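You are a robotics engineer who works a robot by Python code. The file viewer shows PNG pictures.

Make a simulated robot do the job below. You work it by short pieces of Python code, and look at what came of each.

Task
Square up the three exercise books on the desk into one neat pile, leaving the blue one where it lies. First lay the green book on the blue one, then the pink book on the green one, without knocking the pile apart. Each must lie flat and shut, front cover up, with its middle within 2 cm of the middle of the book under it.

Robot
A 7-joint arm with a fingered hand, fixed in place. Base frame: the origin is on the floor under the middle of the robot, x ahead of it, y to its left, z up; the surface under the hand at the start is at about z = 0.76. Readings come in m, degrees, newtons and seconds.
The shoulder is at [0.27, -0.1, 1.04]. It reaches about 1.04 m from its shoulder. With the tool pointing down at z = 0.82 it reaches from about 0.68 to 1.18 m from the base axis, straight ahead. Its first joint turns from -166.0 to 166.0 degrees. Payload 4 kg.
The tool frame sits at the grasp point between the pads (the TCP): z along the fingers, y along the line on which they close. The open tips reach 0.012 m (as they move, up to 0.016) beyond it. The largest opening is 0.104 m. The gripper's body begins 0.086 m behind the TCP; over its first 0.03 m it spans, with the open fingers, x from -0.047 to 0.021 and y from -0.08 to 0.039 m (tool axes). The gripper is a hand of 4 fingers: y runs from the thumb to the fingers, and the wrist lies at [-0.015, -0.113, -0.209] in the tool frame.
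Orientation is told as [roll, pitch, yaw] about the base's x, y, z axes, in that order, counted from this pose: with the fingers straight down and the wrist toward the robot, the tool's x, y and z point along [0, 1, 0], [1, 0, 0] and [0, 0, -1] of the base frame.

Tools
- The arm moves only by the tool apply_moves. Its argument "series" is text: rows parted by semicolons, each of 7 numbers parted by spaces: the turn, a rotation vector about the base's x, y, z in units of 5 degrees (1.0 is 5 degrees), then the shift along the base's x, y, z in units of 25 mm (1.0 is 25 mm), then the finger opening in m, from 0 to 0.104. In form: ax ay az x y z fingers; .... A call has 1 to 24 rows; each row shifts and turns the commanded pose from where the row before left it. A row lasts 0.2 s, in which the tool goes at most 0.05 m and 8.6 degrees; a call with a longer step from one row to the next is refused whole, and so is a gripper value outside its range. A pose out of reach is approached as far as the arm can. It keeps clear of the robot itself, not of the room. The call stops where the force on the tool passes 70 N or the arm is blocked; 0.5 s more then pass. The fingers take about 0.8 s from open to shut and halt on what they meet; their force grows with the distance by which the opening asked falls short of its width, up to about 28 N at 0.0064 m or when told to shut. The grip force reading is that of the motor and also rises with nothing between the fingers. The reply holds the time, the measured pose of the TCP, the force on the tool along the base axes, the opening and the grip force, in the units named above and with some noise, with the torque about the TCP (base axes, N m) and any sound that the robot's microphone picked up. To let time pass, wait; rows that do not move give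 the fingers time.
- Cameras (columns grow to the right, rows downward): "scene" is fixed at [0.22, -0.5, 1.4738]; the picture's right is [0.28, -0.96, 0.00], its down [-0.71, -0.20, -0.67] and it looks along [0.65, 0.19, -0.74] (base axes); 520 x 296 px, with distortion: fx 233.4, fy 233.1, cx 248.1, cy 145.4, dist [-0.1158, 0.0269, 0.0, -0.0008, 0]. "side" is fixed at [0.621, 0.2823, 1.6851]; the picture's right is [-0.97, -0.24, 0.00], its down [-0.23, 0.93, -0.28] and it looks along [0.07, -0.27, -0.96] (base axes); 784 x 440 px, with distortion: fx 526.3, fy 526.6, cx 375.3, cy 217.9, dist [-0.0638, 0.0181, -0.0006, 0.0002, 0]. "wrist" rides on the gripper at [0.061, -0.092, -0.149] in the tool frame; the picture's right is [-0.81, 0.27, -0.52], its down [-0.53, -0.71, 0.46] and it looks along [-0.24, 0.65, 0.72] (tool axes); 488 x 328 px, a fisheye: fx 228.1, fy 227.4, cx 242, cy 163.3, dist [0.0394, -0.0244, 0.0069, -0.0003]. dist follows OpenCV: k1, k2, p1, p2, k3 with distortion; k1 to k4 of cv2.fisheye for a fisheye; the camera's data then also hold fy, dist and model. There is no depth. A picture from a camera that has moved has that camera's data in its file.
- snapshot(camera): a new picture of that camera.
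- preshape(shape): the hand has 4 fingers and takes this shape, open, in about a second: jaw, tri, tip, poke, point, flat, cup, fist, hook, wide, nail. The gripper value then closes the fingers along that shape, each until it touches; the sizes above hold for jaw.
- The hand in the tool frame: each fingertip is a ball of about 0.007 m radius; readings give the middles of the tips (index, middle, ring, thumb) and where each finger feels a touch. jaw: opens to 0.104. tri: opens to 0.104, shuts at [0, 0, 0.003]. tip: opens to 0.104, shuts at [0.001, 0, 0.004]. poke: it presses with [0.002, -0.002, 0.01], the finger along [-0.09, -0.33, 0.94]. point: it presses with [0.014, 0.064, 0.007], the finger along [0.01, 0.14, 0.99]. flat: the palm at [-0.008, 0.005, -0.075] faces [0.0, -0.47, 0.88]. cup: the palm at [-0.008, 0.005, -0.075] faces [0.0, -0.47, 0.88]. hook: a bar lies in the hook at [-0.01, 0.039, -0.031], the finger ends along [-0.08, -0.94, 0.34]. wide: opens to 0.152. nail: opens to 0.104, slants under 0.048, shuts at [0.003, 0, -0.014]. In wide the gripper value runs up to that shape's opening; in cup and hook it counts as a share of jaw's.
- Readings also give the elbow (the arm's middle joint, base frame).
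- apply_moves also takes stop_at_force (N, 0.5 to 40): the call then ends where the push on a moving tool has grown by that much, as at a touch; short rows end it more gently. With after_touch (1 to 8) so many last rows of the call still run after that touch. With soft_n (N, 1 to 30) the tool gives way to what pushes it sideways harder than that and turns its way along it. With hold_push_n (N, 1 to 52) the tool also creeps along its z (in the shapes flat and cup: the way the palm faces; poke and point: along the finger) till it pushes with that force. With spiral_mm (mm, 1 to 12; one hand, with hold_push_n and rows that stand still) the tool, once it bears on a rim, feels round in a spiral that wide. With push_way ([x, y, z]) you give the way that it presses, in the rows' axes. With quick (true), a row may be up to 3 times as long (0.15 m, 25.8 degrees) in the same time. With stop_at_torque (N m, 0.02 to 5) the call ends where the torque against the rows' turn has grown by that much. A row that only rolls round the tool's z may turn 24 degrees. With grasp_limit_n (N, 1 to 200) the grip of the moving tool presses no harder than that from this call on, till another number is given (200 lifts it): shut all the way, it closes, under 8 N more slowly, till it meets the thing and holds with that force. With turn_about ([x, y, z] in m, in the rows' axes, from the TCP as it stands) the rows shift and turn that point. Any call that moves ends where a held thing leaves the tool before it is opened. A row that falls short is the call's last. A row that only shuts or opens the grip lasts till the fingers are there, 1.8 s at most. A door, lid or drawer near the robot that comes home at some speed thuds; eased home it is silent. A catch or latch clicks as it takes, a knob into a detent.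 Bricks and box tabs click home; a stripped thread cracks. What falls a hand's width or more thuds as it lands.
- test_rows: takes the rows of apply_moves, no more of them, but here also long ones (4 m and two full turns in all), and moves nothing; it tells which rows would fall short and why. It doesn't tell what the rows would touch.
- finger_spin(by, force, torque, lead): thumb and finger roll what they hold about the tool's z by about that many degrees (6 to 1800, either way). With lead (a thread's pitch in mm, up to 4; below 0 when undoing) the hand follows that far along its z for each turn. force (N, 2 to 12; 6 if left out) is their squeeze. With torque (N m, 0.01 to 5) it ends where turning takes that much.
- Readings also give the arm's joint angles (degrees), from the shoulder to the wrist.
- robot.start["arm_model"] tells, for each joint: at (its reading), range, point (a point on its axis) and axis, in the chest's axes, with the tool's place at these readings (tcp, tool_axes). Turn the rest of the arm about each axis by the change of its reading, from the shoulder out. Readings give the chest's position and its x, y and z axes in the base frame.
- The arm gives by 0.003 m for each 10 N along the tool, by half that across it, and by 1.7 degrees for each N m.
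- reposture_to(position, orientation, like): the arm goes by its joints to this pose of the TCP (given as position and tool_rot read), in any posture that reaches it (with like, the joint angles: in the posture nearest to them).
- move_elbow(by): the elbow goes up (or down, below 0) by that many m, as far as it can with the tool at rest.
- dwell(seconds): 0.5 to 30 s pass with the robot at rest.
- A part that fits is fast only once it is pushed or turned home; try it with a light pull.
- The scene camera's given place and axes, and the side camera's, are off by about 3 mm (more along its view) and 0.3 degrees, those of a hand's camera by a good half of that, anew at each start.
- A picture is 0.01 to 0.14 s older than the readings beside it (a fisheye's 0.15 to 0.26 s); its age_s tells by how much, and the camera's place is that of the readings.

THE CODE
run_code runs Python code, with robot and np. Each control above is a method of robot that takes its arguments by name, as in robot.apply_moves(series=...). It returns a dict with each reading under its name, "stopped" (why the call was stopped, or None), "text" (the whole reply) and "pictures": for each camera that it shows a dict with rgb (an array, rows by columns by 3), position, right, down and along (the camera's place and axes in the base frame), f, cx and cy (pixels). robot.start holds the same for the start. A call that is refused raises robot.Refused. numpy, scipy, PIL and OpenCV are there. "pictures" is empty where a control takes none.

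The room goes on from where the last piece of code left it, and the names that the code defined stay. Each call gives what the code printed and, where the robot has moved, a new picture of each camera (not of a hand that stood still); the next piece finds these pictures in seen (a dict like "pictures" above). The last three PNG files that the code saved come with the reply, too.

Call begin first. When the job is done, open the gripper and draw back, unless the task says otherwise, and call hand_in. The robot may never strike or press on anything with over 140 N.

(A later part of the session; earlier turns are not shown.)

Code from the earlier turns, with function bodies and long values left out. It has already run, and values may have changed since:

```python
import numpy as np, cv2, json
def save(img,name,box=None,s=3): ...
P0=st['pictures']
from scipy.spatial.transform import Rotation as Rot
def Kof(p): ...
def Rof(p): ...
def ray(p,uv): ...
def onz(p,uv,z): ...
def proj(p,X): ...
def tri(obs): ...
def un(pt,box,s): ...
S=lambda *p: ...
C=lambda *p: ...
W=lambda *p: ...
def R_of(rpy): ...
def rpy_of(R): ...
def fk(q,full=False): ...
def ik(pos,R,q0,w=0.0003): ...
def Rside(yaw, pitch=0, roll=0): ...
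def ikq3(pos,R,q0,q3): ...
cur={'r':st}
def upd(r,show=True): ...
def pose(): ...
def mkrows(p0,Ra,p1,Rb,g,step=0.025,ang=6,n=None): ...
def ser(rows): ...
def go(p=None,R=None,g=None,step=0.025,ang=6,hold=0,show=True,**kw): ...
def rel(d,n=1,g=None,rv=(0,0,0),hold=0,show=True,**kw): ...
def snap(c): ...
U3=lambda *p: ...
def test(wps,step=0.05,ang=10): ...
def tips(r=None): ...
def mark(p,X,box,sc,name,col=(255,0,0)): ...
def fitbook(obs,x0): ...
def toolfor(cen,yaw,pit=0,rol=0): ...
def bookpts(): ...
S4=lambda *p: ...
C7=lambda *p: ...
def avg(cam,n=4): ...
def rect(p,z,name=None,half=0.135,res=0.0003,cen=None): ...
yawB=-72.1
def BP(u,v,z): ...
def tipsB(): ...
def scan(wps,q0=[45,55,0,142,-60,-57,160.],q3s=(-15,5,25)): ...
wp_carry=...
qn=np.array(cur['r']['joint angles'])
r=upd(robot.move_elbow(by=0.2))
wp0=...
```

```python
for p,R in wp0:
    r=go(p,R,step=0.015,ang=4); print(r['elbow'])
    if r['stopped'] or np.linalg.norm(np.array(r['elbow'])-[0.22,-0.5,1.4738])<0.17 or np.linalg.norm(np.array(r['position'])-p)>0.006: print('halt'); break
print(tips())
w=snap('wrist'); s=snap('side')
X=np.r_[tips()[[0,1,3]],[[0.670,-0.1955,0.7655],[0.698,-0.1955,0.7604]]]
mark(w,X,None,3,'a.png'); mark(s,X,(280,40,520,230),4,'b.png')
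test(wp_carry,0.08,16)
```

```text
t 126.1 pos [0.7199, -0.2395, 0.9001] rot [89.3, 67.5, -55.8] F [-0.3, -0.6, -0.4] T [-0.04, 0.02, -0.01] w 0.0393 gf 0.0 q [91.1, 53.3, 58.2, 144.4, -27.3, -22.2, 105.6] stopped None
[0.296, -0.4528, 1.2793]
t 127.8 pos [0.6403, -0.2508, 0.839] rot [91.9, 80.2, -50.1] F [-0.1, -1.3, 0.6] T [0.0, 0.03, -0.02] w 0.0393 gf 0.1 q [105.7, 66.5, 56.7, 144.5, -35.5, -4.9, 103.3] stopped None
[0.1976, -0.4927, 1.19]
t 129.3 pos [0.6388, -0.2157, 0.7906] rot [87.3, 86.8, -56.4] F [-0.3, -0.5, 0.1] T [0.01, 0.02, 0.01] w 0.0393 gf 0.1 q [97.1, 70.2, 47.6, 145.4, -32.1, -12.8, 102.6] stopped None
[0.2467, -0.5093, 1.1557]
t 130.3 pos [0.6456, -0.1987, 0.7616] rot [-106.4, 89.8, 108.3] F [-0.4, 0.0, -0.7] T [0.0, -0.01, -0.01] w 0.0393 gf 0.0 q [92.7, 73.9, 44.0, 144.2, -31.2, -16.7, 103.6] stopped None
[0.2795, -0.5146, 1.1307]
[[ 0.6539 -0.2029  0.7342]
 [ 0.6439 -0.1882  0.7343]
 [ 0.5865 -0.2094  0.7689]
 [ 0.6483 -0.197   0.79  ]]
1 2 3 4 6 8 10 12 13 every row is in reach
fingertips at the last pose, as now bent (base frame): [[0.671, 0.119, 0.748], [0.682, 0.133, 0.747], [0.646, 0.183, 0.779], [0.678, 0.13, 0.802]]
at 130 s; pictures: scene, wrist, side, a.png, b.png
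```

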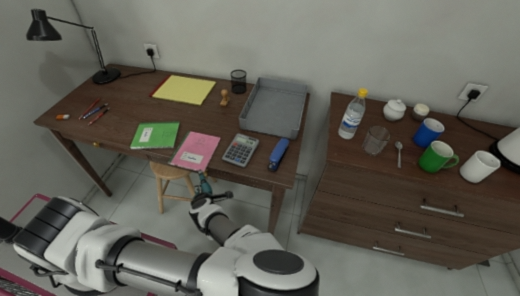

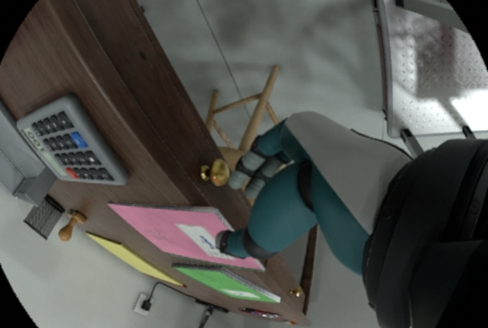

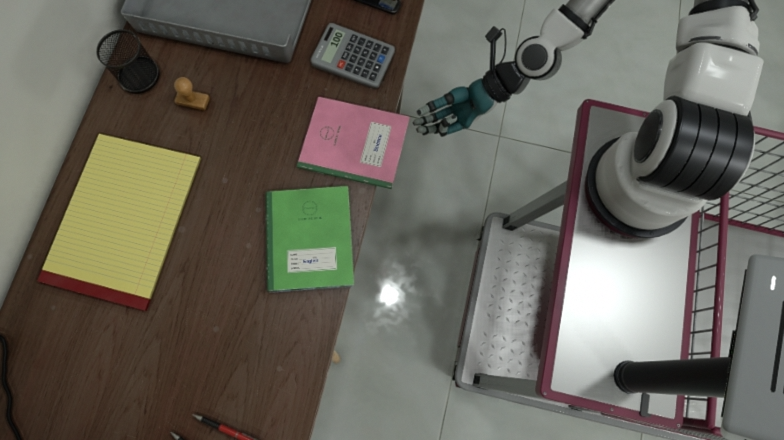

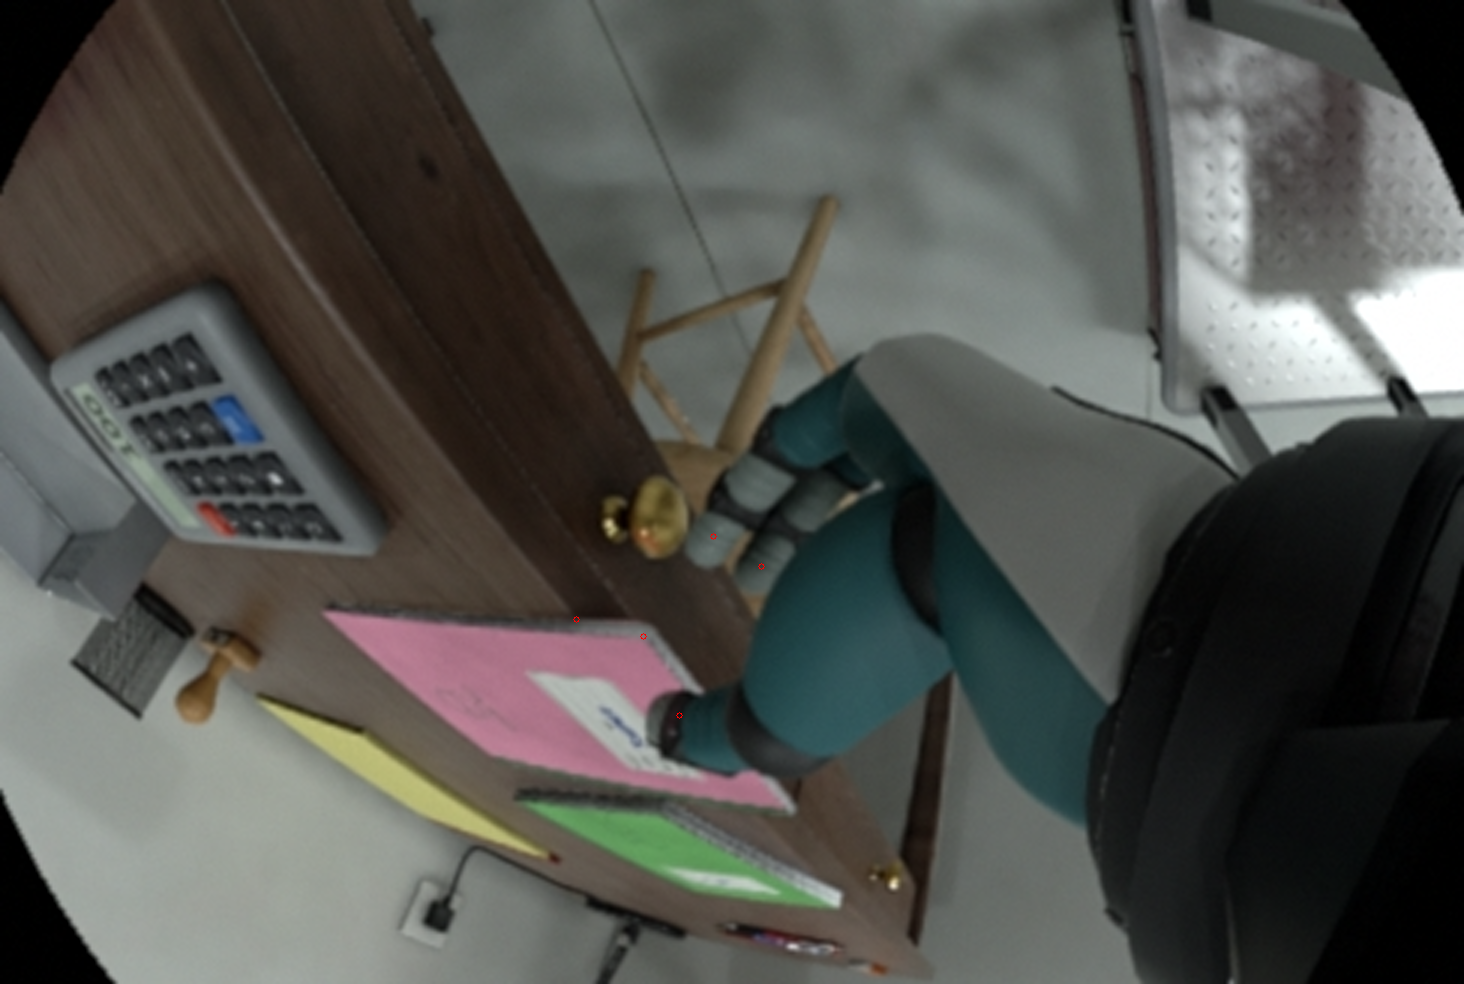

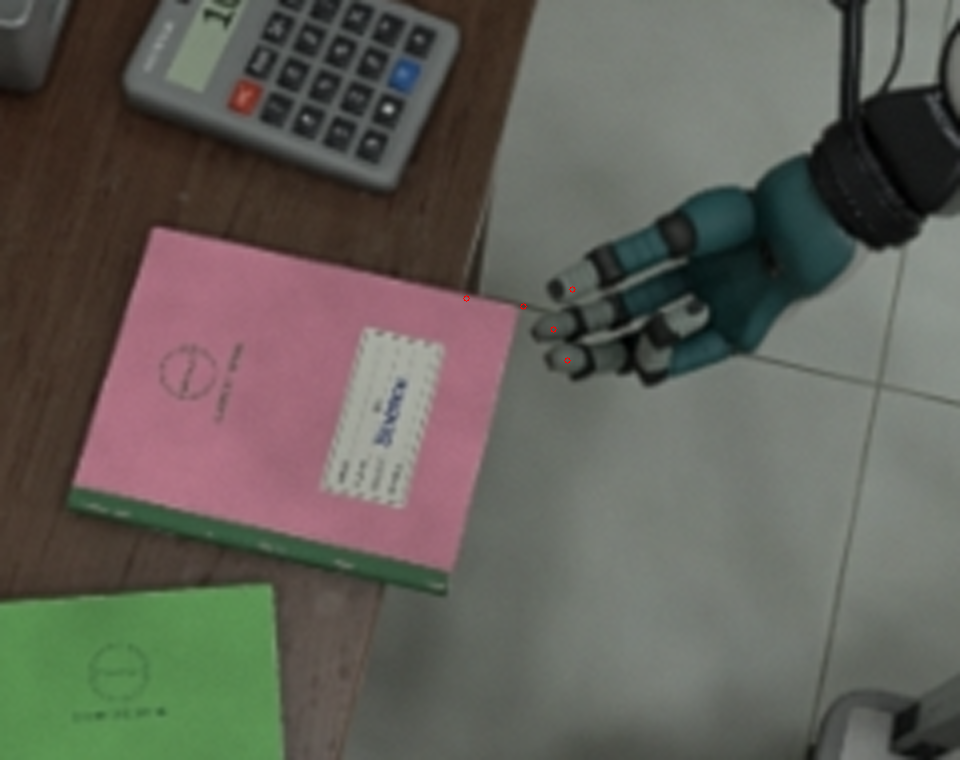

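```python
go([0.655,-0.183,0.763],Rside(35),step=0.006,g=0.03)
go([0.6808,-0.1745,0.763],Rside(35),step=0.004,stop_at_force=3); print(tips())
r=rel([0,0,0],1,g=0.012,hold=2)
r=rel([0,0,0],1,g=0.0,hold=2); print(r['fingertips'],r.get('touch'))
r=rel([-0.011,0,0.001],5,hold=1)
r=rel([0,0,0],1,g=0.02,hold=3); print(r['fingertips'],r.get('touch'))
w=snap('wrist'); s=snap('side')
X=np.r_[tips()[[0,1,3]],[[0.659,-0.1955,0.7655],[0.698,-0.1955,0.7604]]]
mark(w,X,None,3,'a.png'); mark(s,X,(280,40,520,230),4,'b.png')
```

```text
t 131.6 pos [0.6545, -0.1839, 0.7646] rot [-85.8, 89.7, 129.4] F [-0.9, 0.2, -0.5] T [0.02, 0.02, 0.02] w 0.0267 gf 0.1 q [89.1, 73.5, 44.0, 144.8, -29.1, -19.5, 103.6] stopped None
t 133.5 pos [0.6812, -0.1743, 0.7624] rot [37.8, 89.8, -106.9] F [-1.4, 0.9, 0.2] T [0.01, 0.03, -0.01] w 0.0269 gf 0.0 q [84.0, 73.3, 44.7, 142.9, -26.8, -21.6, 105.1] stopped None
[[ 0.6892 -0.1788  0.7402]
 [ 0.6789 -0.1657  0.7406]
 [ 0.6214 -0.1866  0.7696]
 [ 0.6841 -0.1715  0.7846]]
t 135.0 pos [0.6807, -0.1745, 0.7624] rot [37.0, 89.8, -107.9] F [-0.7, 0.5, -0.7] T [0.01, 0.02, 0.0] w 0.0103 gf 0.0 q [84.1, 73.3, 44.7, 143.0, -26.8, -21.6, 105.0] stopped None
t 136.3 pos [0.6803, -0.1737, 0.7623] rot [11.5, 89.7, -133.3] F [-4.8, 1.9, -0.1] T [0.02, 0.07, -0.02] w 0.0 gf 23.8 q [84.0, 73.2, 44.7, 143.0, -26.8, -21.6, 105.1] stopped None
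[[0.0095, 0.0074, 0.003], [-0.0081, 0.007, 0.0042], [-0.0253, -0.0075, -0.0614], [0.0005, -0.0072, 0.0023]] [[0.0105, 0.0041, 0.006], [-0.0076, 0.0032, 0.0044], None, [0.0, -0.0032, 0.0026]]
t 137.6 pos [0.6703, -0.1734, 0.7642] rot [24.6, 89.7, -120.2] F [-0.3, 0.2, 1.3] T [-0.01, 0.01, -0.03] w 0.0 gf 19.9 q [85.4, 73.1, 44.2, 144.1, -27.4, -21.7, 104.4] stopped None
t 139.2 pos [0.6702, -0.1733, 0.7644] rot [38.7, 89.8, -106.1] F [-0.3, -0.5, 0.5] T [-0.01, 0.01, 0.02] w 0.0204 gf 0.1 q [85.5, 73.2, 44.2, 144.1, -27.5, -21.7, 104.4] stopped None
[[0.0086, 0.0169, 0.0041], [-0.0085, 0.0169, 0.0038], [-0.0255, -0.0076, -0.0544], [0.0, -0.018, 0.0037]] None
at 139 s; pictures: scene, wrist, side, a.png, b.png
```

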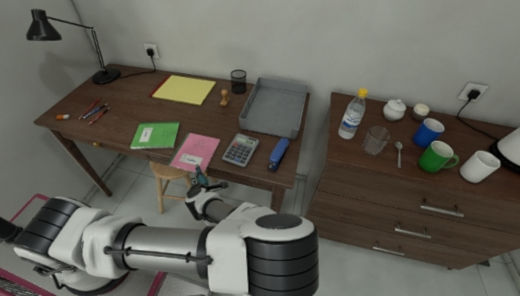

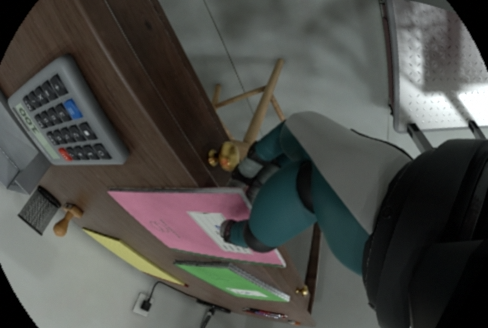

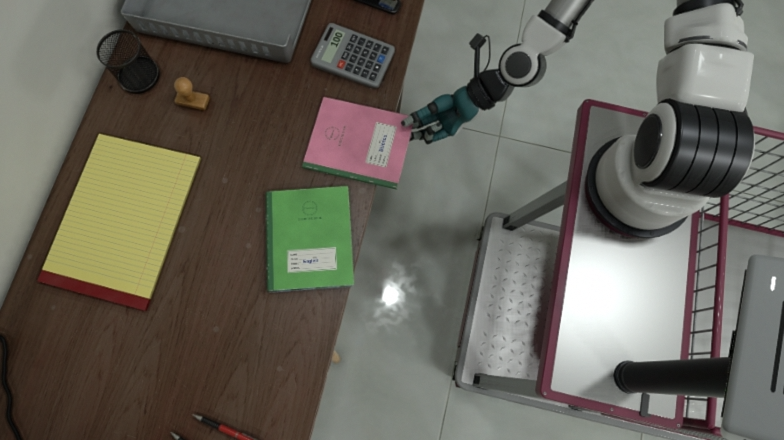

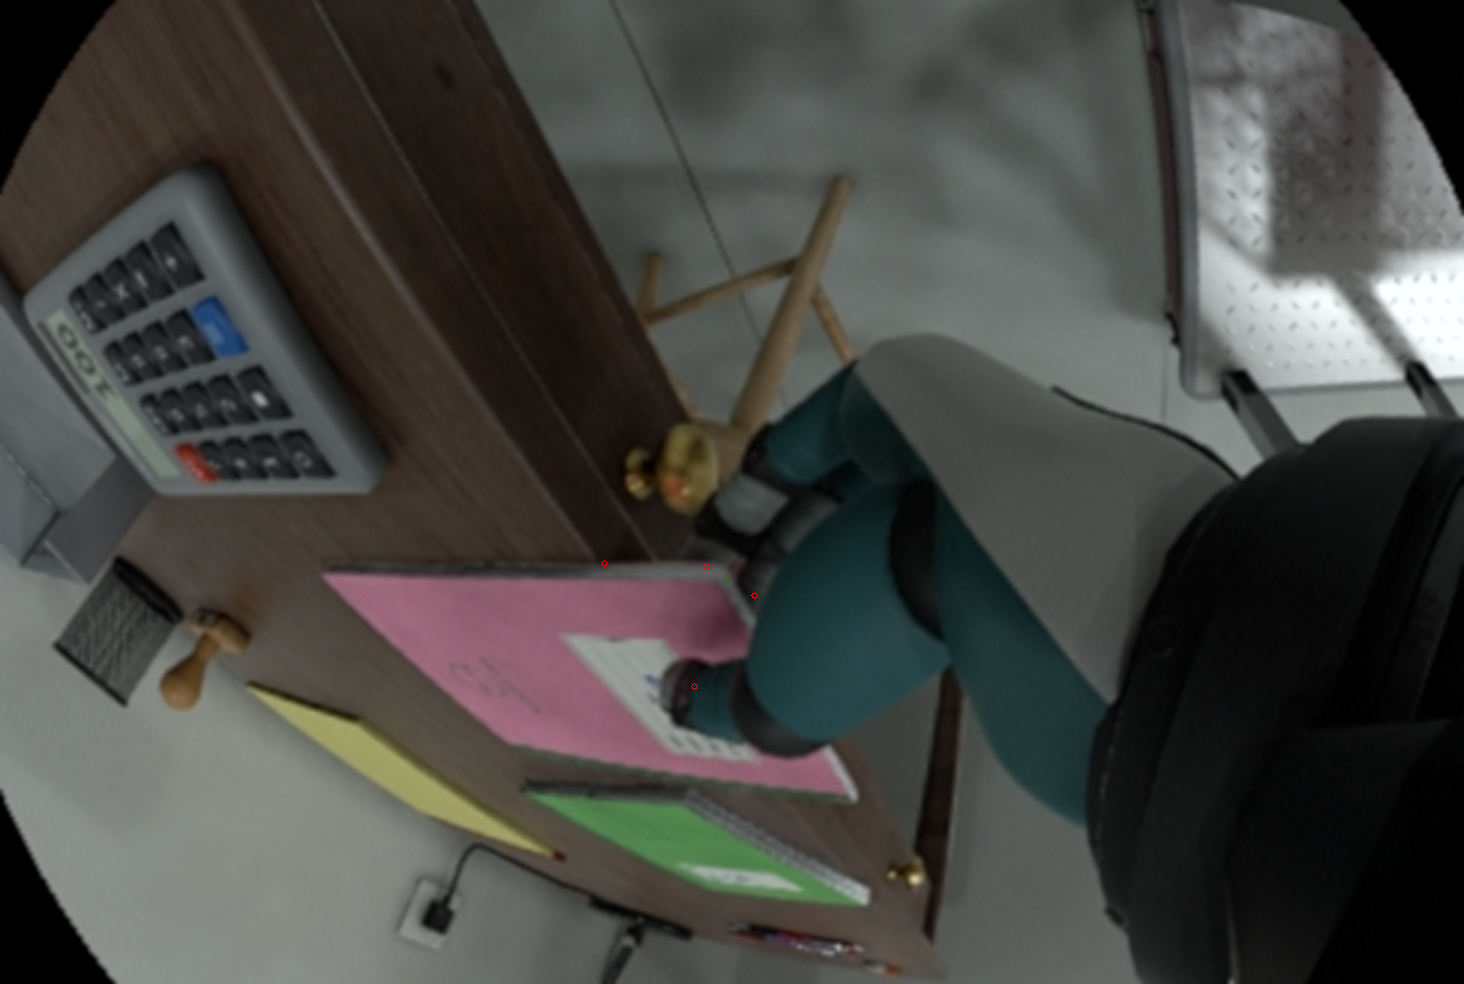

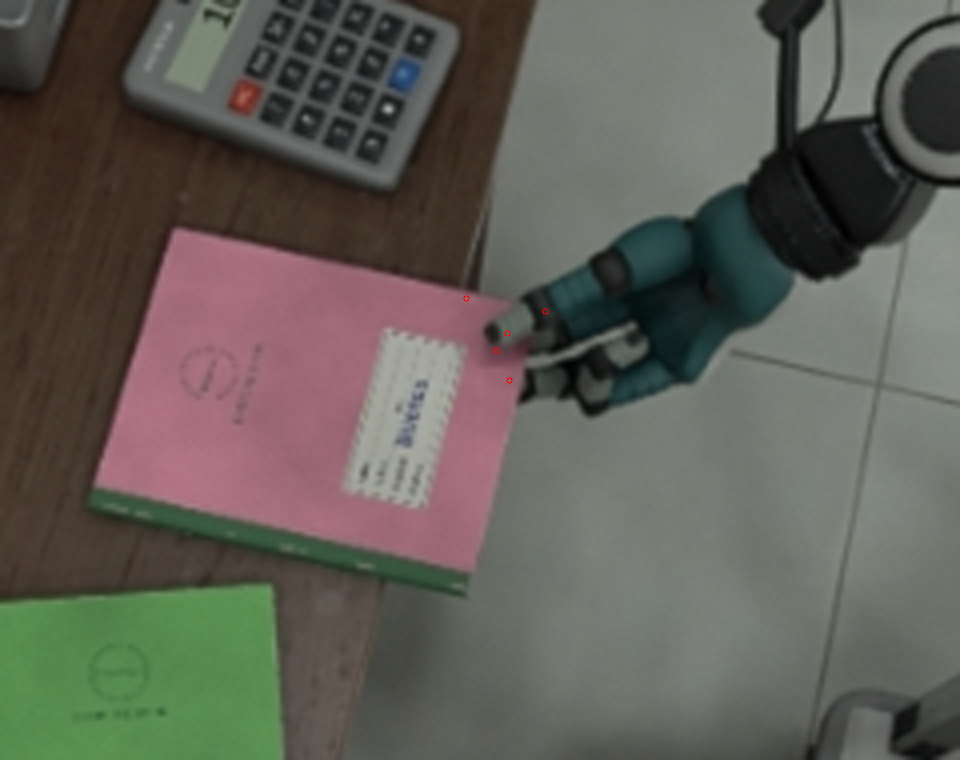

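```python
go([0.6778,-0.1735,0.7635],Rside(35),step=0.003,stop_at_force=3); print(tips())
r=rel([0,0,0],1,g=0.012,hold=1)
r=rel([0,0,0],1,g=0.0,hold=3); print(r['fingertips'],r.get('touch'))
go([0.676,-0.178,0.80],Rside(36),step=0.004)
r=go([0.685,-0.185,0.835],Rside(38),step=0.005,hold=1); print(r['fingertips'],r.get('touch'),r['elbow'])
w=snap('wrist'); s=snap('side'); c=snap('scene')
X=tips()[[0,1,3]]
mark(w,X,None,3,'a.png'); mark(s,X,(280,40,520,230),4,'b.png'); mark(c,X,(120,100,260,190),7,'c.png')
```

```text
t 140.1 pos [0.6773, -0.1753, 0.7631] rot [142.6, 89.6, -2.8] F [-0.1, 1.0, -0.1] T [0.01, 0.0, 0.0] w 0.0204 gf 0.1 q [84.9, 73.9, 44.5, 143.4, -27.2, -22.2, 104.5] stopped None
[[ 0.6857 -0.1801  0.7463]
 [ 0.6757 -0.1662  0.7462]
 [ 0.618  -0.1852  0.7703]
 [ 0.6802 -0.1732  0.7811]]
t 141.6 pos [0.6769, -0.1757, 0.7632] rot [137.2, 89.7, -8.1] F [-0.4, -0.5, 1.0] T [0.02, -0.01, 0.02] w 0.0127 gf 1.6 q [84.9, 73.9, 44.5, 143.4, -27.2, -22.2, 104.5] stopped None
t 142.3 pos [0.6773, -0.1752, 0.7633] rot [135.7, 89.7, -9.6] F [0.4, 0.2, 1.4] T [-0.03, -0.01, -0.04] w 0.0063 gf 27.5 q [84.8, 73.8, 44.5, 143.4, -27.1, -22.3, 104.5] stopped stopped in row 1: the held thing left the tool; the commanded pose is now the measured one
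[[0.0069, 0.0076, 0.0032], [-0.0057, 0.0074, 0.0018], [-0.0247, -0.0041, -0.0628], [0.001, -0.0064, 0.0007]] [[0.0078, 0.0027, 0.0029], [-0.0066, 0.0031, 0.0012], None, [0.0002, -0.0019, 0.0007]]
t 144.8 pos [0.6752, -0.1779, 0.7987] rot [98.6, 89.7, -45.3] F [0.4, -0.4, -1.1] T [-0.06, 0.08, -0.01] w 0.0053 gf 27.6 q [87.6, 68.9, 49.3, 145.2, -25.5, -17.5, 106.3] stopped None
t 147.1 pos [0.6858, -0.1851, 0.8358] rot [-56.7, 89.7, 161.1] F [0.4, 0.3, -0.3] T [-0.06, 0.08, 0.01] w 0.005 gf 27.8 q [90.5, 65.0, 56.0, 144.3, -23.4, -10.1, 108.9] stopped None
[[0.0065, 0.0083, 0.0031], [-0.0097, 0.0076, 0.0018], [-0.0252, -0.0049, -0.0656], [0.0001, -0.0072, 0.0009]] [[0.0066, 0.0034, 0.0044], [-0.0093, 0.0025, 0.0035], None, [-0.0001, -0.0031, 0.0011]] [0.3005, -0.4901, 1.1992]
at 147 s; pictures: scene, wrist, side, a.png, b.png, c.png
```

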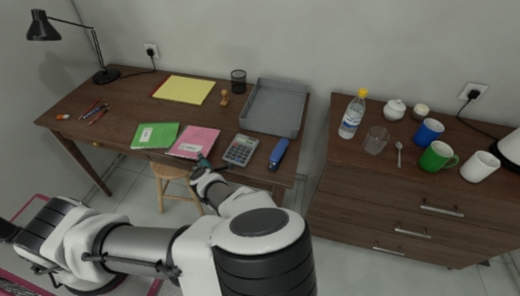

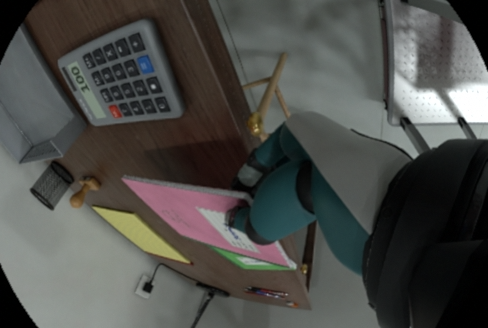

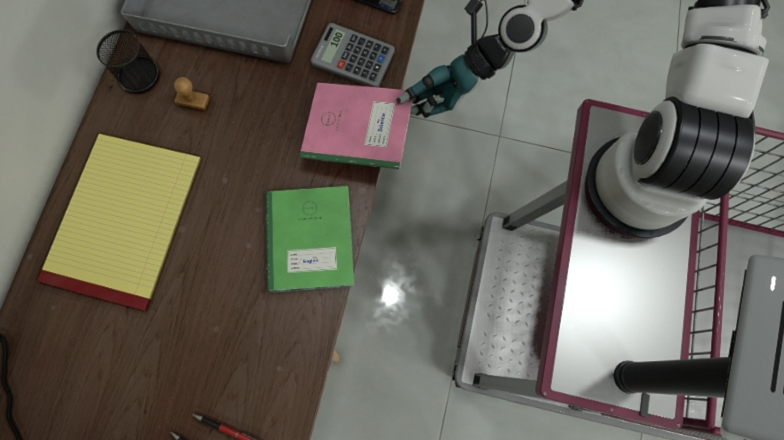

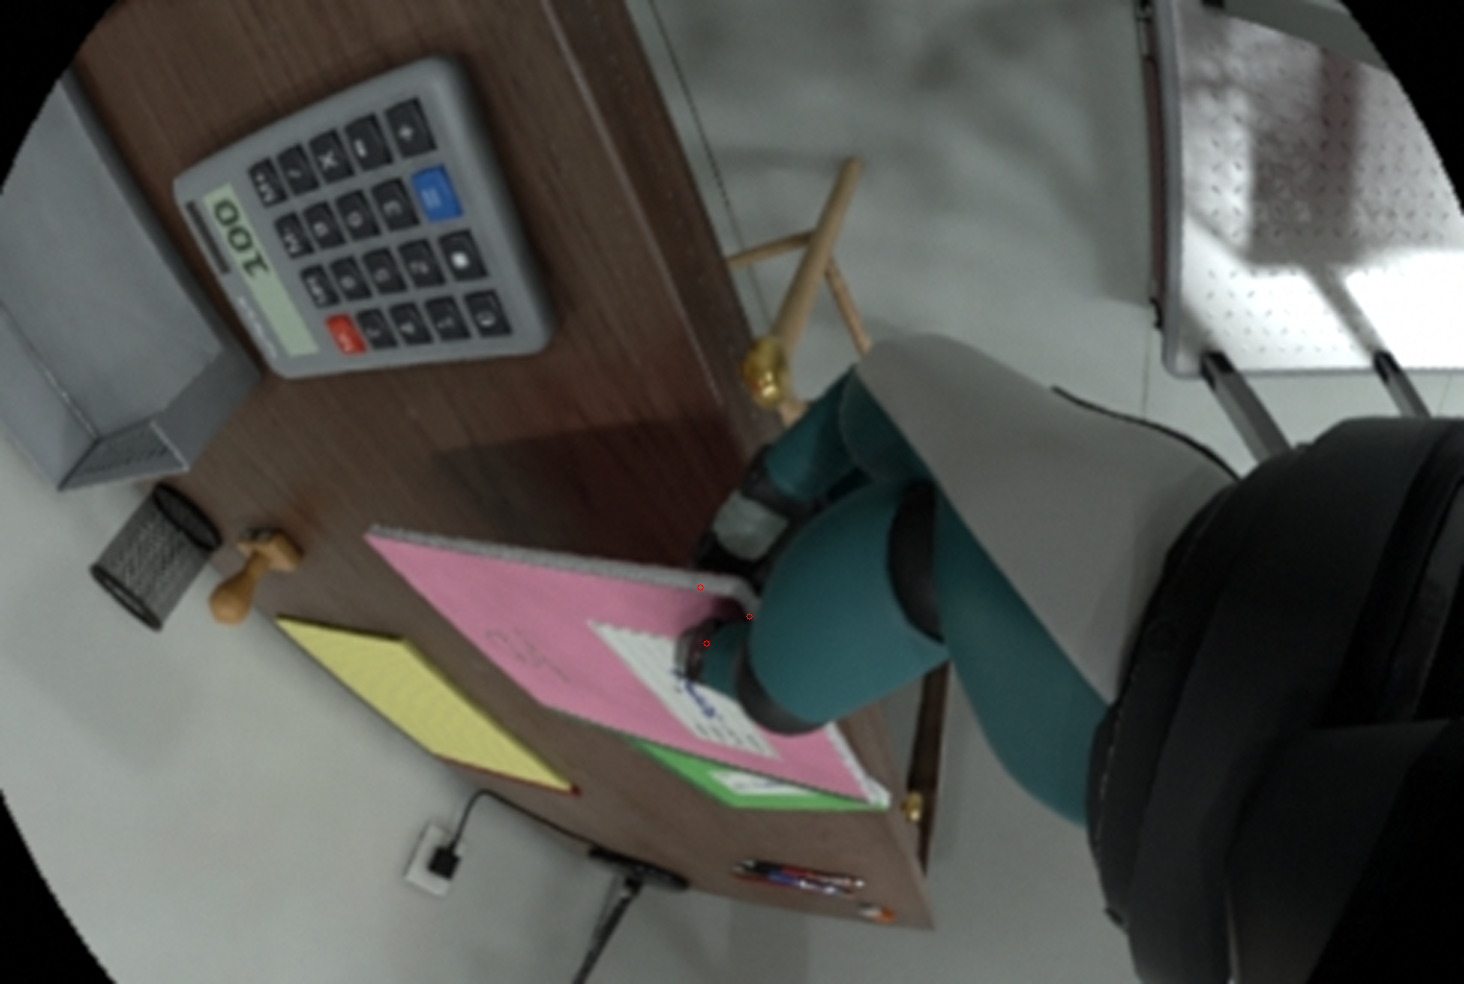

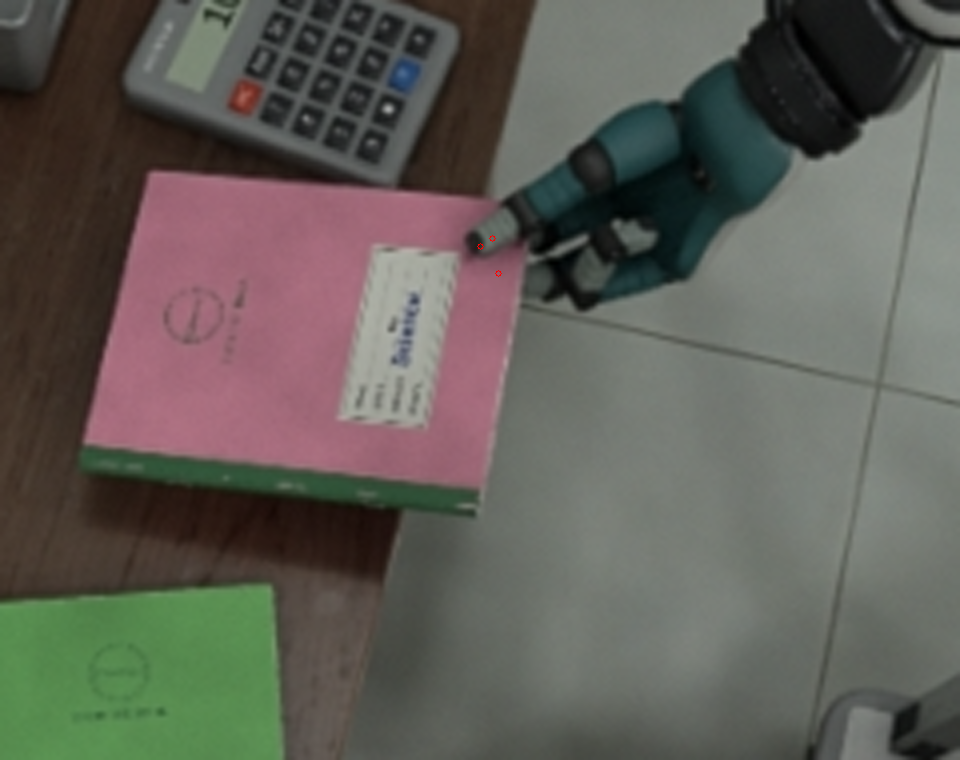

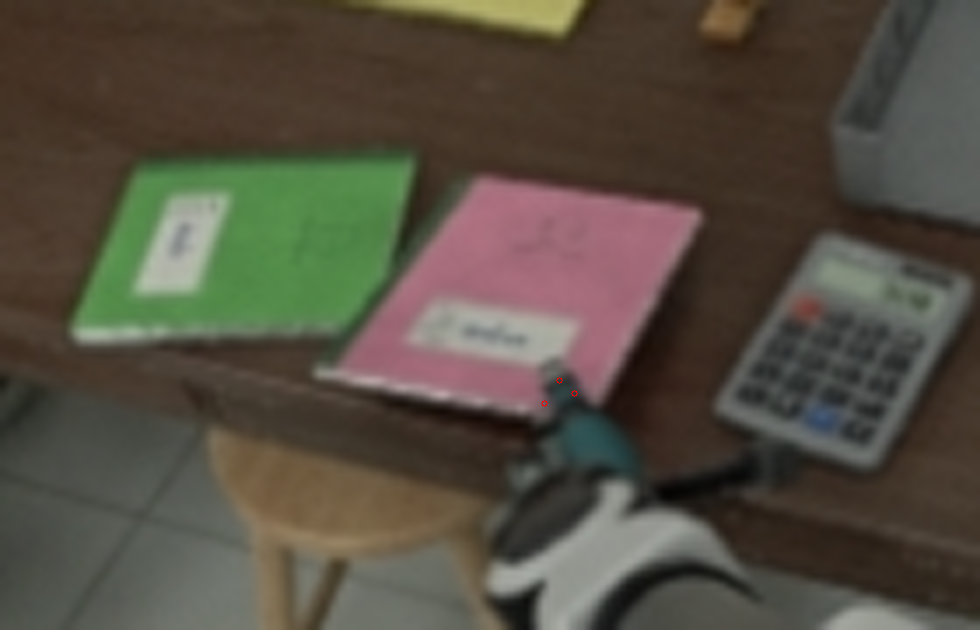

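```python
S4=lambda *p:un(p,(280,40),4); C7=lambda *p:un(p,(120,100),7)
L,Wd=0.183,0.150
BC={'open_top':[L/2,-Wd/2,0],'spine_top':[L/2,Wd/2,0],'spine_bot':[-L/2,Wd/2,0],'open_bot':[-L/2,-Wd/2,0]}
obs=[(s,'open_top',S4(148,170)),(s,'spine_top',S4(80,463)),(s,'spine_bot',S4(477,507)),
(w,'open_top',U3(365,538)),(w,'spine_top',U3(541,708)),(w,'spine_bot',U3(876,806)),(w,'open_bot',U3(741,592)),
(c,'open_top',C7(704,209)),(c,'spine_top',C7(464,174)),(c,'spine_bot',C7(313,370))]
x,e=fitbook(obs,[0.76,-0.12,0.82,3,5,-5]); print(x,e)
pT,RT=pose(); RB=Rot.from_euler('ZYX',x[3:],degrees=True).as_matrix()
b_in_t=RT.T@(x[:3]-pT); Rb_in_t=RT.T@RB
print(bookpts()); print('tips in book',(tips()-x[:3])@RB+[L/2,Wd/2,0])
print('stamp top',tri([(P0['side'],(184,85)),(P0['scene'],C(777,168))]),'tray corner',tri([(P0['side'],(288,47)),(P0['scene'],C(837,268))]))
ypr=lambda R:np.round(Rot.from_matrix(R@Rside(0).T).as_euler('ZYX',degrees=True),1)
for pit,rol in((0.5,-0.5),(2,-3),(x[4],x[5])):
    p,R=toolfor(BP(-0.045,-0.002,0.776),yawB,pit,rol); print(p,ypr(R),p+np.array([[0.010,0.007,0.004],[-0.009,0.007,0.004],[-0.009,0.02,0.004]])@R.T)
pP,RP=toolfor(BP(-0.045,-0.002,0.776),yawB,2,-3)
wpc=[([0.75,-0.17,0.865],Rside(32,0,0)),([0.79,-0.11,0.875],Rside(20,0,-2)),([0.80,-0.04,0.875],Rside(5,0,-3)),([0.78,0.03,0.875],Rside(-10,0,-3)),([0.74,0.09,0.87],Rside(-25,0,-2)),([pP[0],pP[1],0.85],RP),(pP,RP)]
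for p,R in wpc: print(np.round(np.array([np.array(p)+R@(b_in_t+Rb_in_t@np.array(v)) for v in list(BC.values())[:3]]),3).tolist())
scan(wpc); test(wpc,0.06,12)
```

```text
[ 0.757  -0.1264  0.8271  2.6996  8.1745 -0.8941] [ 1.2 -0.1 -0.5 -0.2  0.2  1.7 -1.9 -1.5  3.   1.7 -0.9 -0.1 -0.3 -0.
 -0.4  0.   0.2 -0.1  0.5 -0.6]
[[ 0.8512 -0.1971  0.8153]
 [ 0.8438 -0.0473  0.8129]
 [ 0.6629 -0.0558  0.839 ]
 [ 0.6703 -0.2056  0.8413]]
tips in book [[ 0.0244  0.0164 -0.0102]
 [ 0.0141  0.0289 -0.0107]
 [-0.0511  0.0028 -0.0076]
 [ 0.0169  0.0201  0.0045]]
stamp top (array([ 1.09  , -0.127 ,  0.8276]), [array([-0.4, -0.6]), array([-0.2,  0.2])]) tray corner (array([ 0.9269, -0.2521,  0.8301]), [array([-1.5, -2.3]), array([-0.8,  0.9])])
[0.6732 0.1281 0.7744] [-36.8  -6.3  -3.9] [[0.6707 0.117  0.7685]
 [0.6822 0.1321 0.7673]
 [0.6828 0.1305 0.7544]]
[0.6732 0.128  0.7787] [-36.7  -3.7  -5. ] [[0.6704 0.1169 0.7729]
 [0.6818 0.1321 0.7712]
 [0.6818 0.1307 0.7583]]
[0.6734 0.1276 0.7847] [-37.    0.2   0.3] [[0.6706 0.1173 0.7776]
 [0.682  0.1325 0.7777]
 [0.682  0.1325 0.7647]]
[[0.913, -0.199, 0.845], [0.921, -0.049, 0.843], [0.74, -0.039, 0.868]]
[[0.944, -0.173, 0.859], [0.983, -0.028, 0.852], [0.808, 0.02, 0.874]]
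[[0.933, -0.141, 0.861], [1.008, -0.011, 0.852], [0.851, 0.081, 0.872]]
[[0.882, -0.102, 0.861], [0.988, 0.004, 0.852], [0.86, 0.134, 0.872]]
[[0.805, -0.063, 0.854], [0.934, 0.012, 0.847], [0.845, 0.17, 0.869]]
[[0.706, -0.036, 0.848], [0.848, 0.01, 0.84], [0.792, 0.184, 0.847]]
[[0.706, -0.036, 0.777], [0.848, 0.01, 0.769], [0.792, 0.184, 0.775]]
[0.75, -0.17, 0.865] [32.  0.  0.] [ 16  38 -15 141 -64 -61 187] [ 34  37   5 141 -62 -50 180] [ 52  40  25 141 -58 -38 171]
[0.79, -0.11, 0.875] [20.  0. -2.] [ -2  36 -15 144 -34 -57 187] [ 16  35   5 144 -29 -51 175] [ 34  38  25 144 -21 -46 160]
[0.8, -0.04, 0.875] [ 5.  0. -3.] [-25  36 -15 144   3 -51 187] [ -7  35   5 144  10 -52 172] [ 12  38  25 144  17 -55 158]
[0.78, 0.03, 0.875] [-10.   0.  -3.] [-45  37 -15 138  43 -43 180] [-27  36   5 138  48 -51 169] [ -9  39  25 138  50 -61 159]
[0.74, 0.09, 0.87] [-25.   0.  -2.] [-59  40 -15 129  83 -41 165] [-41  39   5 129  80 -53 163] [-24  42  25 129  77 -66 160]
[np.float64(0.6732201760497507), np.float64(0.12804969046937303), 0.85] [-37.  -4.  -5.] [-70  47 -15 122 111 -49 156] [-53  46   5 122 103 -62 161] [-36  49  25 122  96 -76 163]
[0.6732 0.128  0.7787] [-37.  -4.  -5.] [-70  57 -15 119 109 -46 163] [-53  56   5 119  99 -62 168] [-36  60  25 119  90 -78 170]
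2 4 6 8 10 12 14 every row is in reach
fingertips at the last pose, as now bent (base frame): [[0.672, 0.12, 0.772], [0.681, 0.134, 0.771], [0.636, 0.187, 0.777], [0.674, 0.128, 0.786]]
at 147 s; pictures: scene, wrist, side
```

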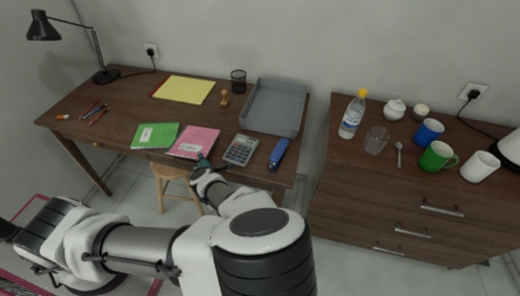

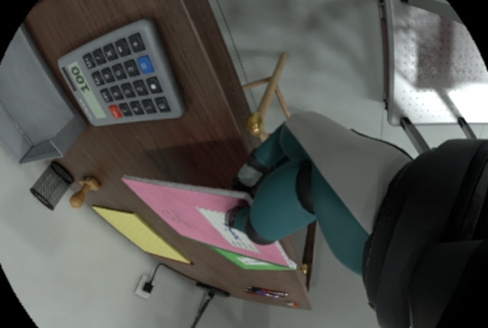

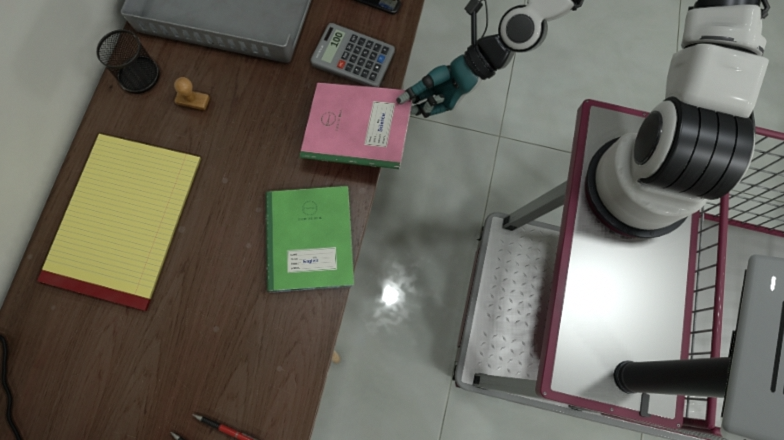

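```python
for p,R in wpc[:-1]:
    r=go(p,R,step=0.012,ang=3); print('   ',r['elbow'],r.get('touch'))
    if r['stopped'] or np.linalg.norm(np.array(r['position'])-p)>0.007: print('halt'); break
else:
    r=go([pP[0],pP[1],0.815],RP,step=0.006,hold=1); print(r['fingertips'],r.get('touch'))
w=snap('wrist'); s=snap('side'); c=snap('scene')
X=bookpts(); print(X)
mark(w,X,None,3,'a.png'); mark(s,X,(220,150,460,340),4,'b.png'); mark(c,X,(90,100,230,190),7,'c.png')
```

```text
t 148.9 pos [0.7502, -0.1696, 0.867] rot [132.1, 89.6, -15.9] F [0.4, 0.6, -0.4] T [-0.03, 0.09, 0.01] w 0.0041 gf 27.8 q [80.0, 59.3, 58.2, 141.6, -15.9, -18.0, 116.6] stopped None
    [0.3682, -0.4627, 1.2353] [[0.0072, 0.0019, 0.0033], [-0.0074, 0.0035, 0.0029], None, [-0.0018, -0.0031, 0.0006]]
t 150.8 pos [0.7887, -0.1111, 0.874] rot [81.2, 88.4, -78.7] F [-0.2, 0.5, -0.8] T [-0.03, 0.09, -0.02] w 0.0042 gf 27.5 q [60.2, 54.4, 55.8, 144.2, 3.6, -41.1, 120.6] stopped None
    [0.4767, -0.3932, 1.2695] [[0.0101, 0.0041, 0.0038], [-0.0101, 0.0032, 0.0027], None, [-0.0007, -0.0036, 0.0011]]
t 152.4 pos [0.8024, -0.0387, 0.874] rot [86.9, 87.0, -87.9] F [-0.3, 0.4, -0.3] T [-0.01, 0.12, -0.03] w 0.0041 gf 28.0 q [38.5, 56.1, 57.3, 143.4, 27.1, -66.1, 126.4] stopped None
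    [0.5783, -0.2985, 1.2578] [[0.0066, 0.0035, 0.0042], [-0.0051, 0.003, 0.0056], None, [0.0009, -0.0016, 0.0013]]
t 154.2 pos [0.7792, 0.0302, 0.8754] rot [96.4, 87.0, -93.9] F [0.6, 0.4, -1.7] T [0.03, 0.1, 0.01] w 0.0054 gf 27.6 q [19.6, 60.4, 60.9, 138.5, 48.5, -87.0, 136.7] stopped None
    [0.6382, -0.1955, 1.2337] [[0.0068, 0.0051, 0.0043], [-0.0111, 0.0018, 0.0029], None, [-0.0002, -0.0024, 0.0018]]
t 155.9 pos [0.7407, 0.0891, 0.8703] rot [91.4, 87.8, -113.4] F [0.1, 0.4, -1.7] T [0.06, 0.05, -0.01] w 0.0031 gf 27.7 q [4.6, 65.5, 63.4, 129.6, 65.7, -100.6, 148.2] stopped None
    [0.6628, -0.0949, 1.1988] [[0.01, 0.0012, 0.0032], [-0.0052, 0.004, 0.0041], None, [0.0005, -0.0023, 0.001]]
t 157.8 pos [0.6734, 0.1291, 0.8485] rot [126.4, 83.9, -90.5] F [0.1, 0.4, -1.5] T [0.03, 0.07, 0.02] w 0.0033 gf 28.0 q [-14.9, 63.8, 52.9, 122.2, 84.5, -101.9, 163.6] stopped None
    [0.6416, 0.0318, 1.2056] [[0.0092, 0.0032, 0.0036], [-0.0075, 0.0049, 0.0045], None, [0.0008, -0.0033, 0.0007]]
t 160.3 pos [0.6726, 0.1273, 0.8158] rot [125.8, 83.8, -91.1] F [0.6, -0.6, -0.1] T [0.07, 0.05, 0.01] w 0.0042 gf 28.4 q [-18.2, 64.9, 47.2, 121.3, 83.7, -97.9, 166.2] stopped None
[[0.0091, 0.0076, 0.0034], [-0.0071, 0.0076, 0.0021], [-0.0252, -0.0049, -0.0656], [0.0019, -0.0084, 0.0014]] [[0.0091, 0.0027, 0.0032], [-0.0061, 0.0026, 0.0058], None, [0.0009, -0.0035, 0.0011]]
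[[ 0.7047 -0.0367  0.8137]
 [ 0.8472  0.0094  0.8058]
 [ 0.7913  0.1835  0.8123]
 [ 0.6487  0.1374  0.8202]]
at 160 s; pictures: scene, wrist, side, a.png, b.png, c.png
```

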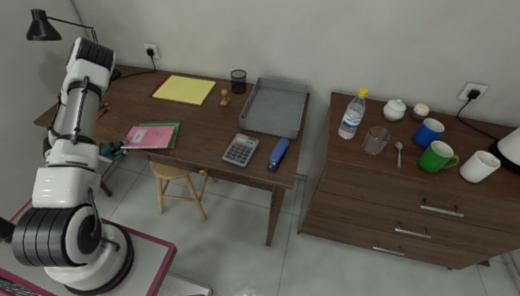

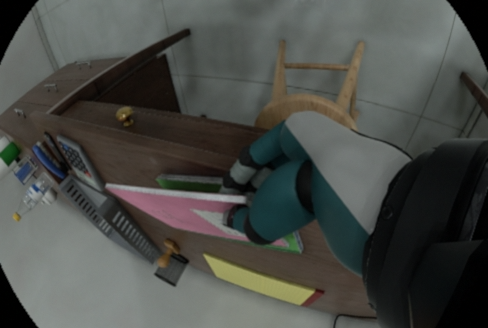

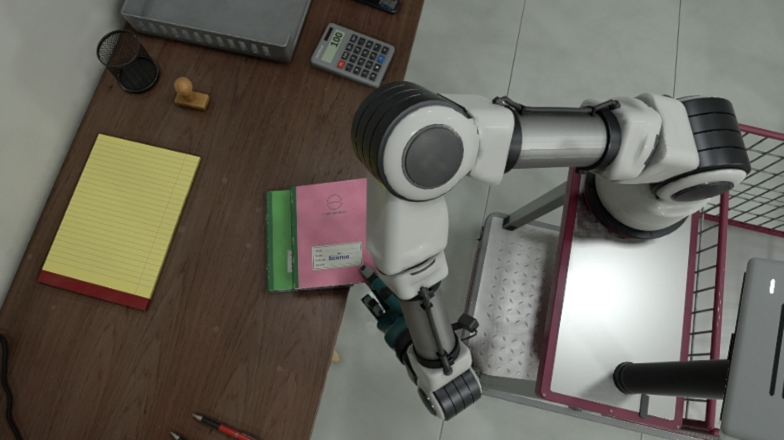

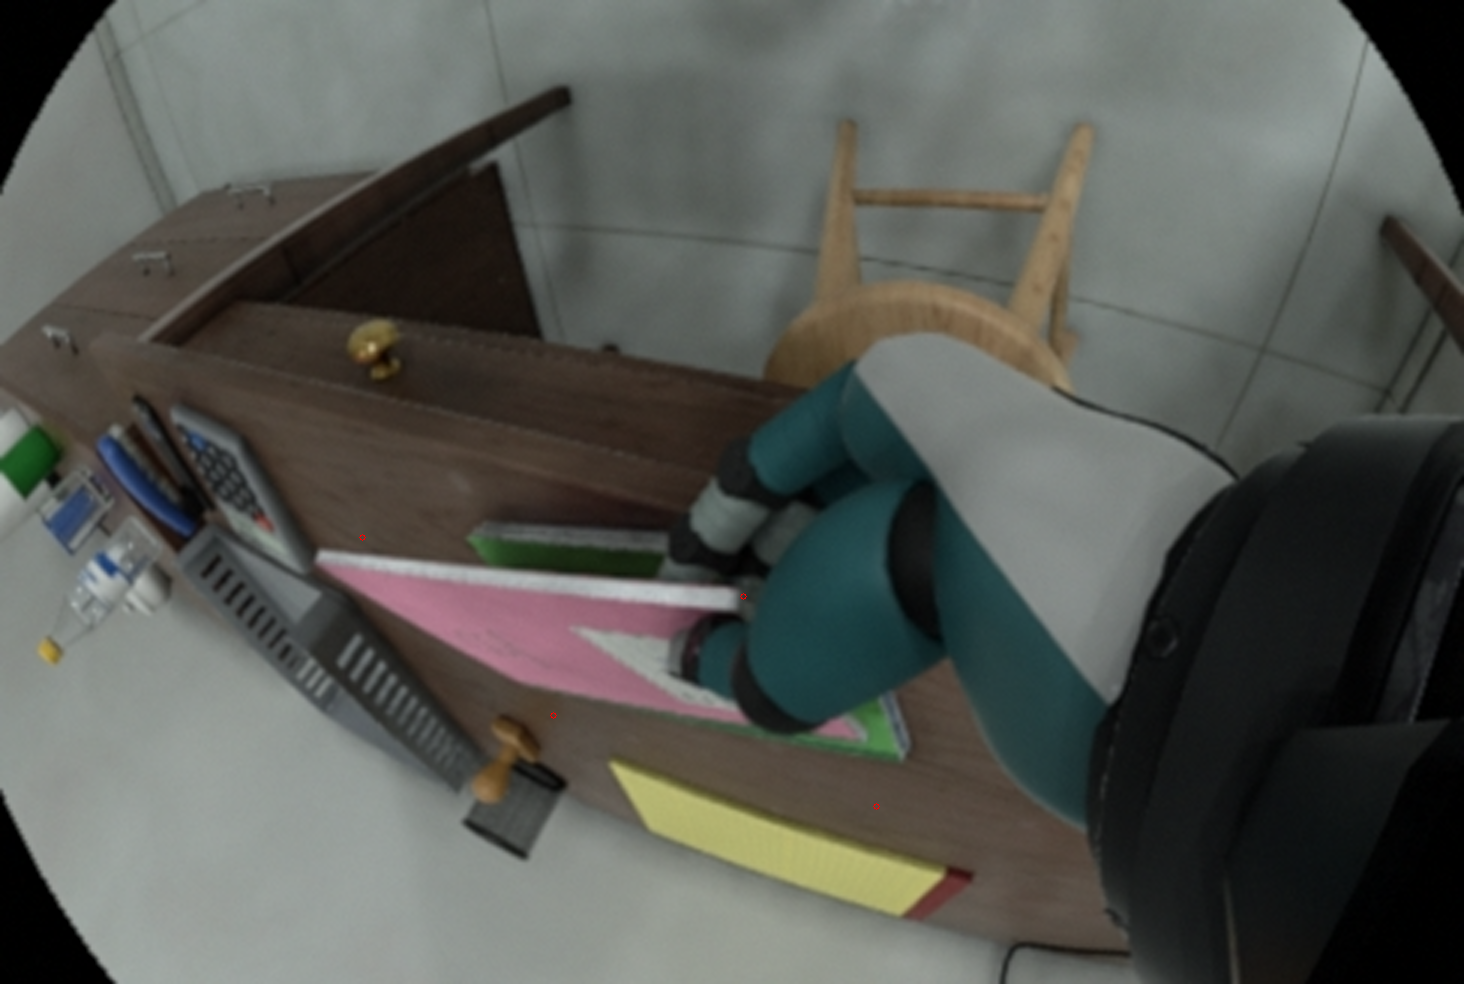

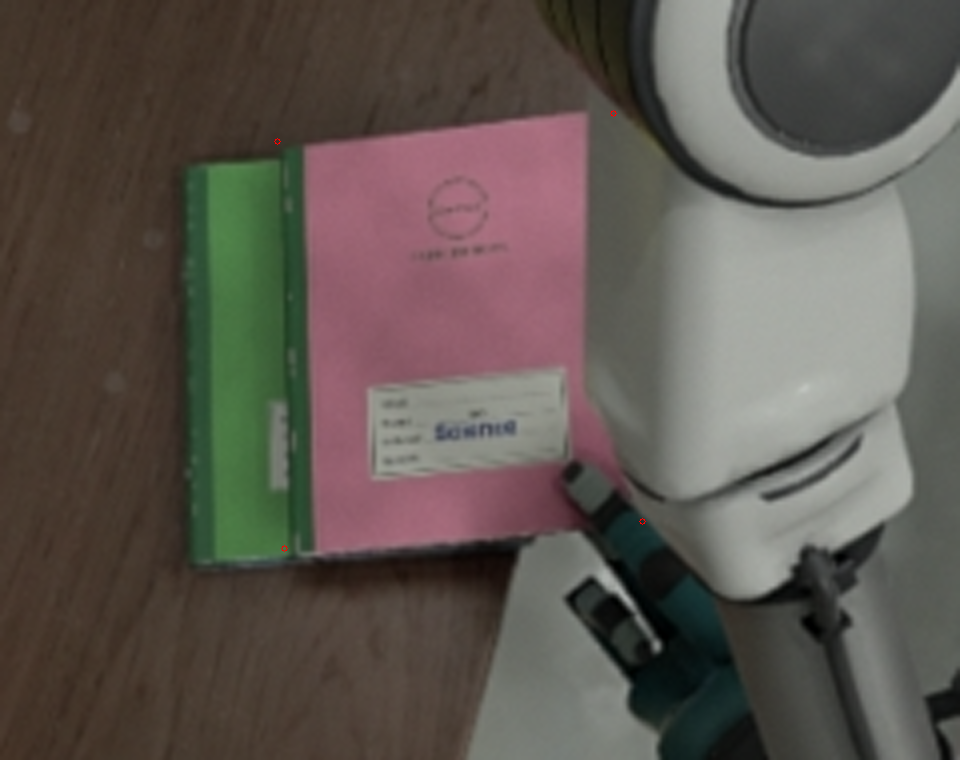

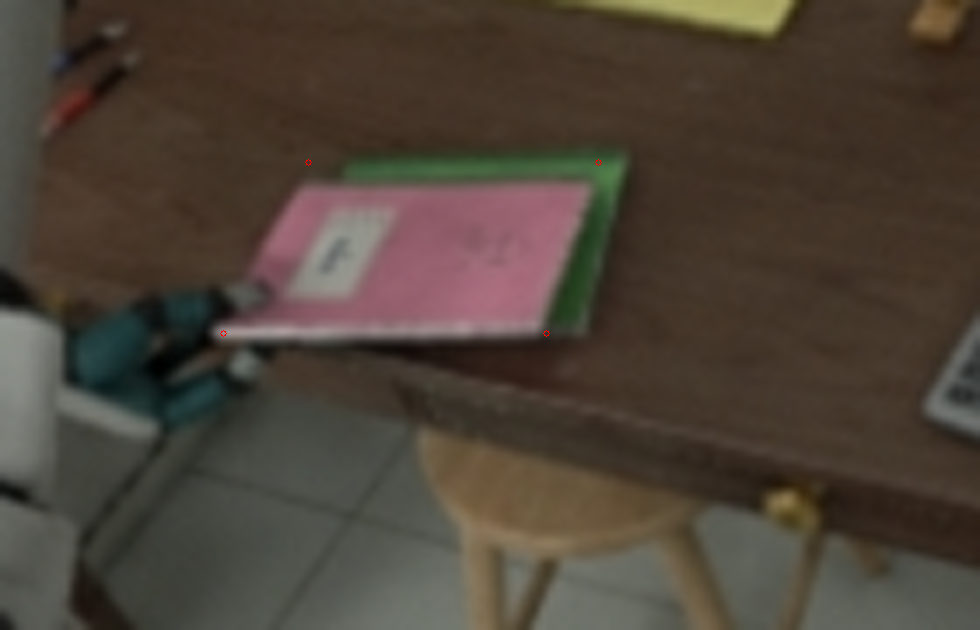

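```python
S4=lambda *p:un(p,(220,150),4); C7=lambda *p:un(p,(90,100),7)
obs=[(s,'spine_top',S4(284,148)),(s,'spine_bot',S4(297,555)),
(w,'open_top',U3(318,562)),(w,'spine_top',U3(520,686)),(w,'spine_bot',U3(863,745)),(w,'open_bot',U3(738,610)),
(c,'open_top',C7(541,322)),(c,'spine_top',C7(597,176)),(c,'spine_bot',C7(305,177)),(c,'open_bot',C7(213,327))]
x,e=fitbook(obs,[0.75,0.07,0.80,-72,0,-8]); print(x,e)
pT,RT=pose(); RB=Rot.from_euler('ZYX',x[3:],degrees=True).as_matrix()
b_in_t=RT.T@(x[:3]-pT); Rb_in_t=RT.T@RB
print(bookpts()); print('tips in book',(tips()-x[:3])@RB+[L/2,Wd/2,0])
dyaw=yawB-x[3]
RP2=Rot.from_euler('z',dyaw,degrees=True).as_matrix()@RT
# the grip point's place in the flat book, set 45 mm toward the edge
g_in_b=(pT-x[:3])@RB; print(g_in_b)
pP2=BP(-0.045+g_in_b[1],-0.002+g_in_b[0],0.7738); print(pP2,ypr(RP2))
test([(pP2,RP2)],0.01,3)
```

```text
[  0.7429   0.0687   0.8127 -74.3127  -3.2558 -13.3997] [ 5.1 -4.6  1.5 -3.9  0.5  0.3  5.8  2.4  3.3  2.1 -0.2 -0.2 -1.4 -0.7
  1.4  0.6  3.3  2.3  0.7  0.2]
[[ 0.6971 -0.0381  0.8352]
 [ 0.8382 -0.0005  0.8005]
 [ 0.7888  0.1754  0.7901]
 [ 0.6477  0.1378  0.8248]]
tips in book [[ 0.0249  0.0192 -0.0129]
 [ 0.014   0.0312 -0.011 ]
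 [-0.0513  0.003  -0.0071]
 [ 0.0182  0.0205  0.0034]]
[-0.0752 -0.0522 -0.0048]
[0.6759 0.1298 0.7738] [-34.5  -3.6  -5. ]
5 every row is in reach
fingertips at the last pose, as now bent (base frame): [[0.674, 0.12, 0.768], [0.682, 0.133, 0.765], [0.637, 0.187, 0.771], [0.678, 0.129, 0.782]]
at 160 s; pictures: scene, wrist, side
```

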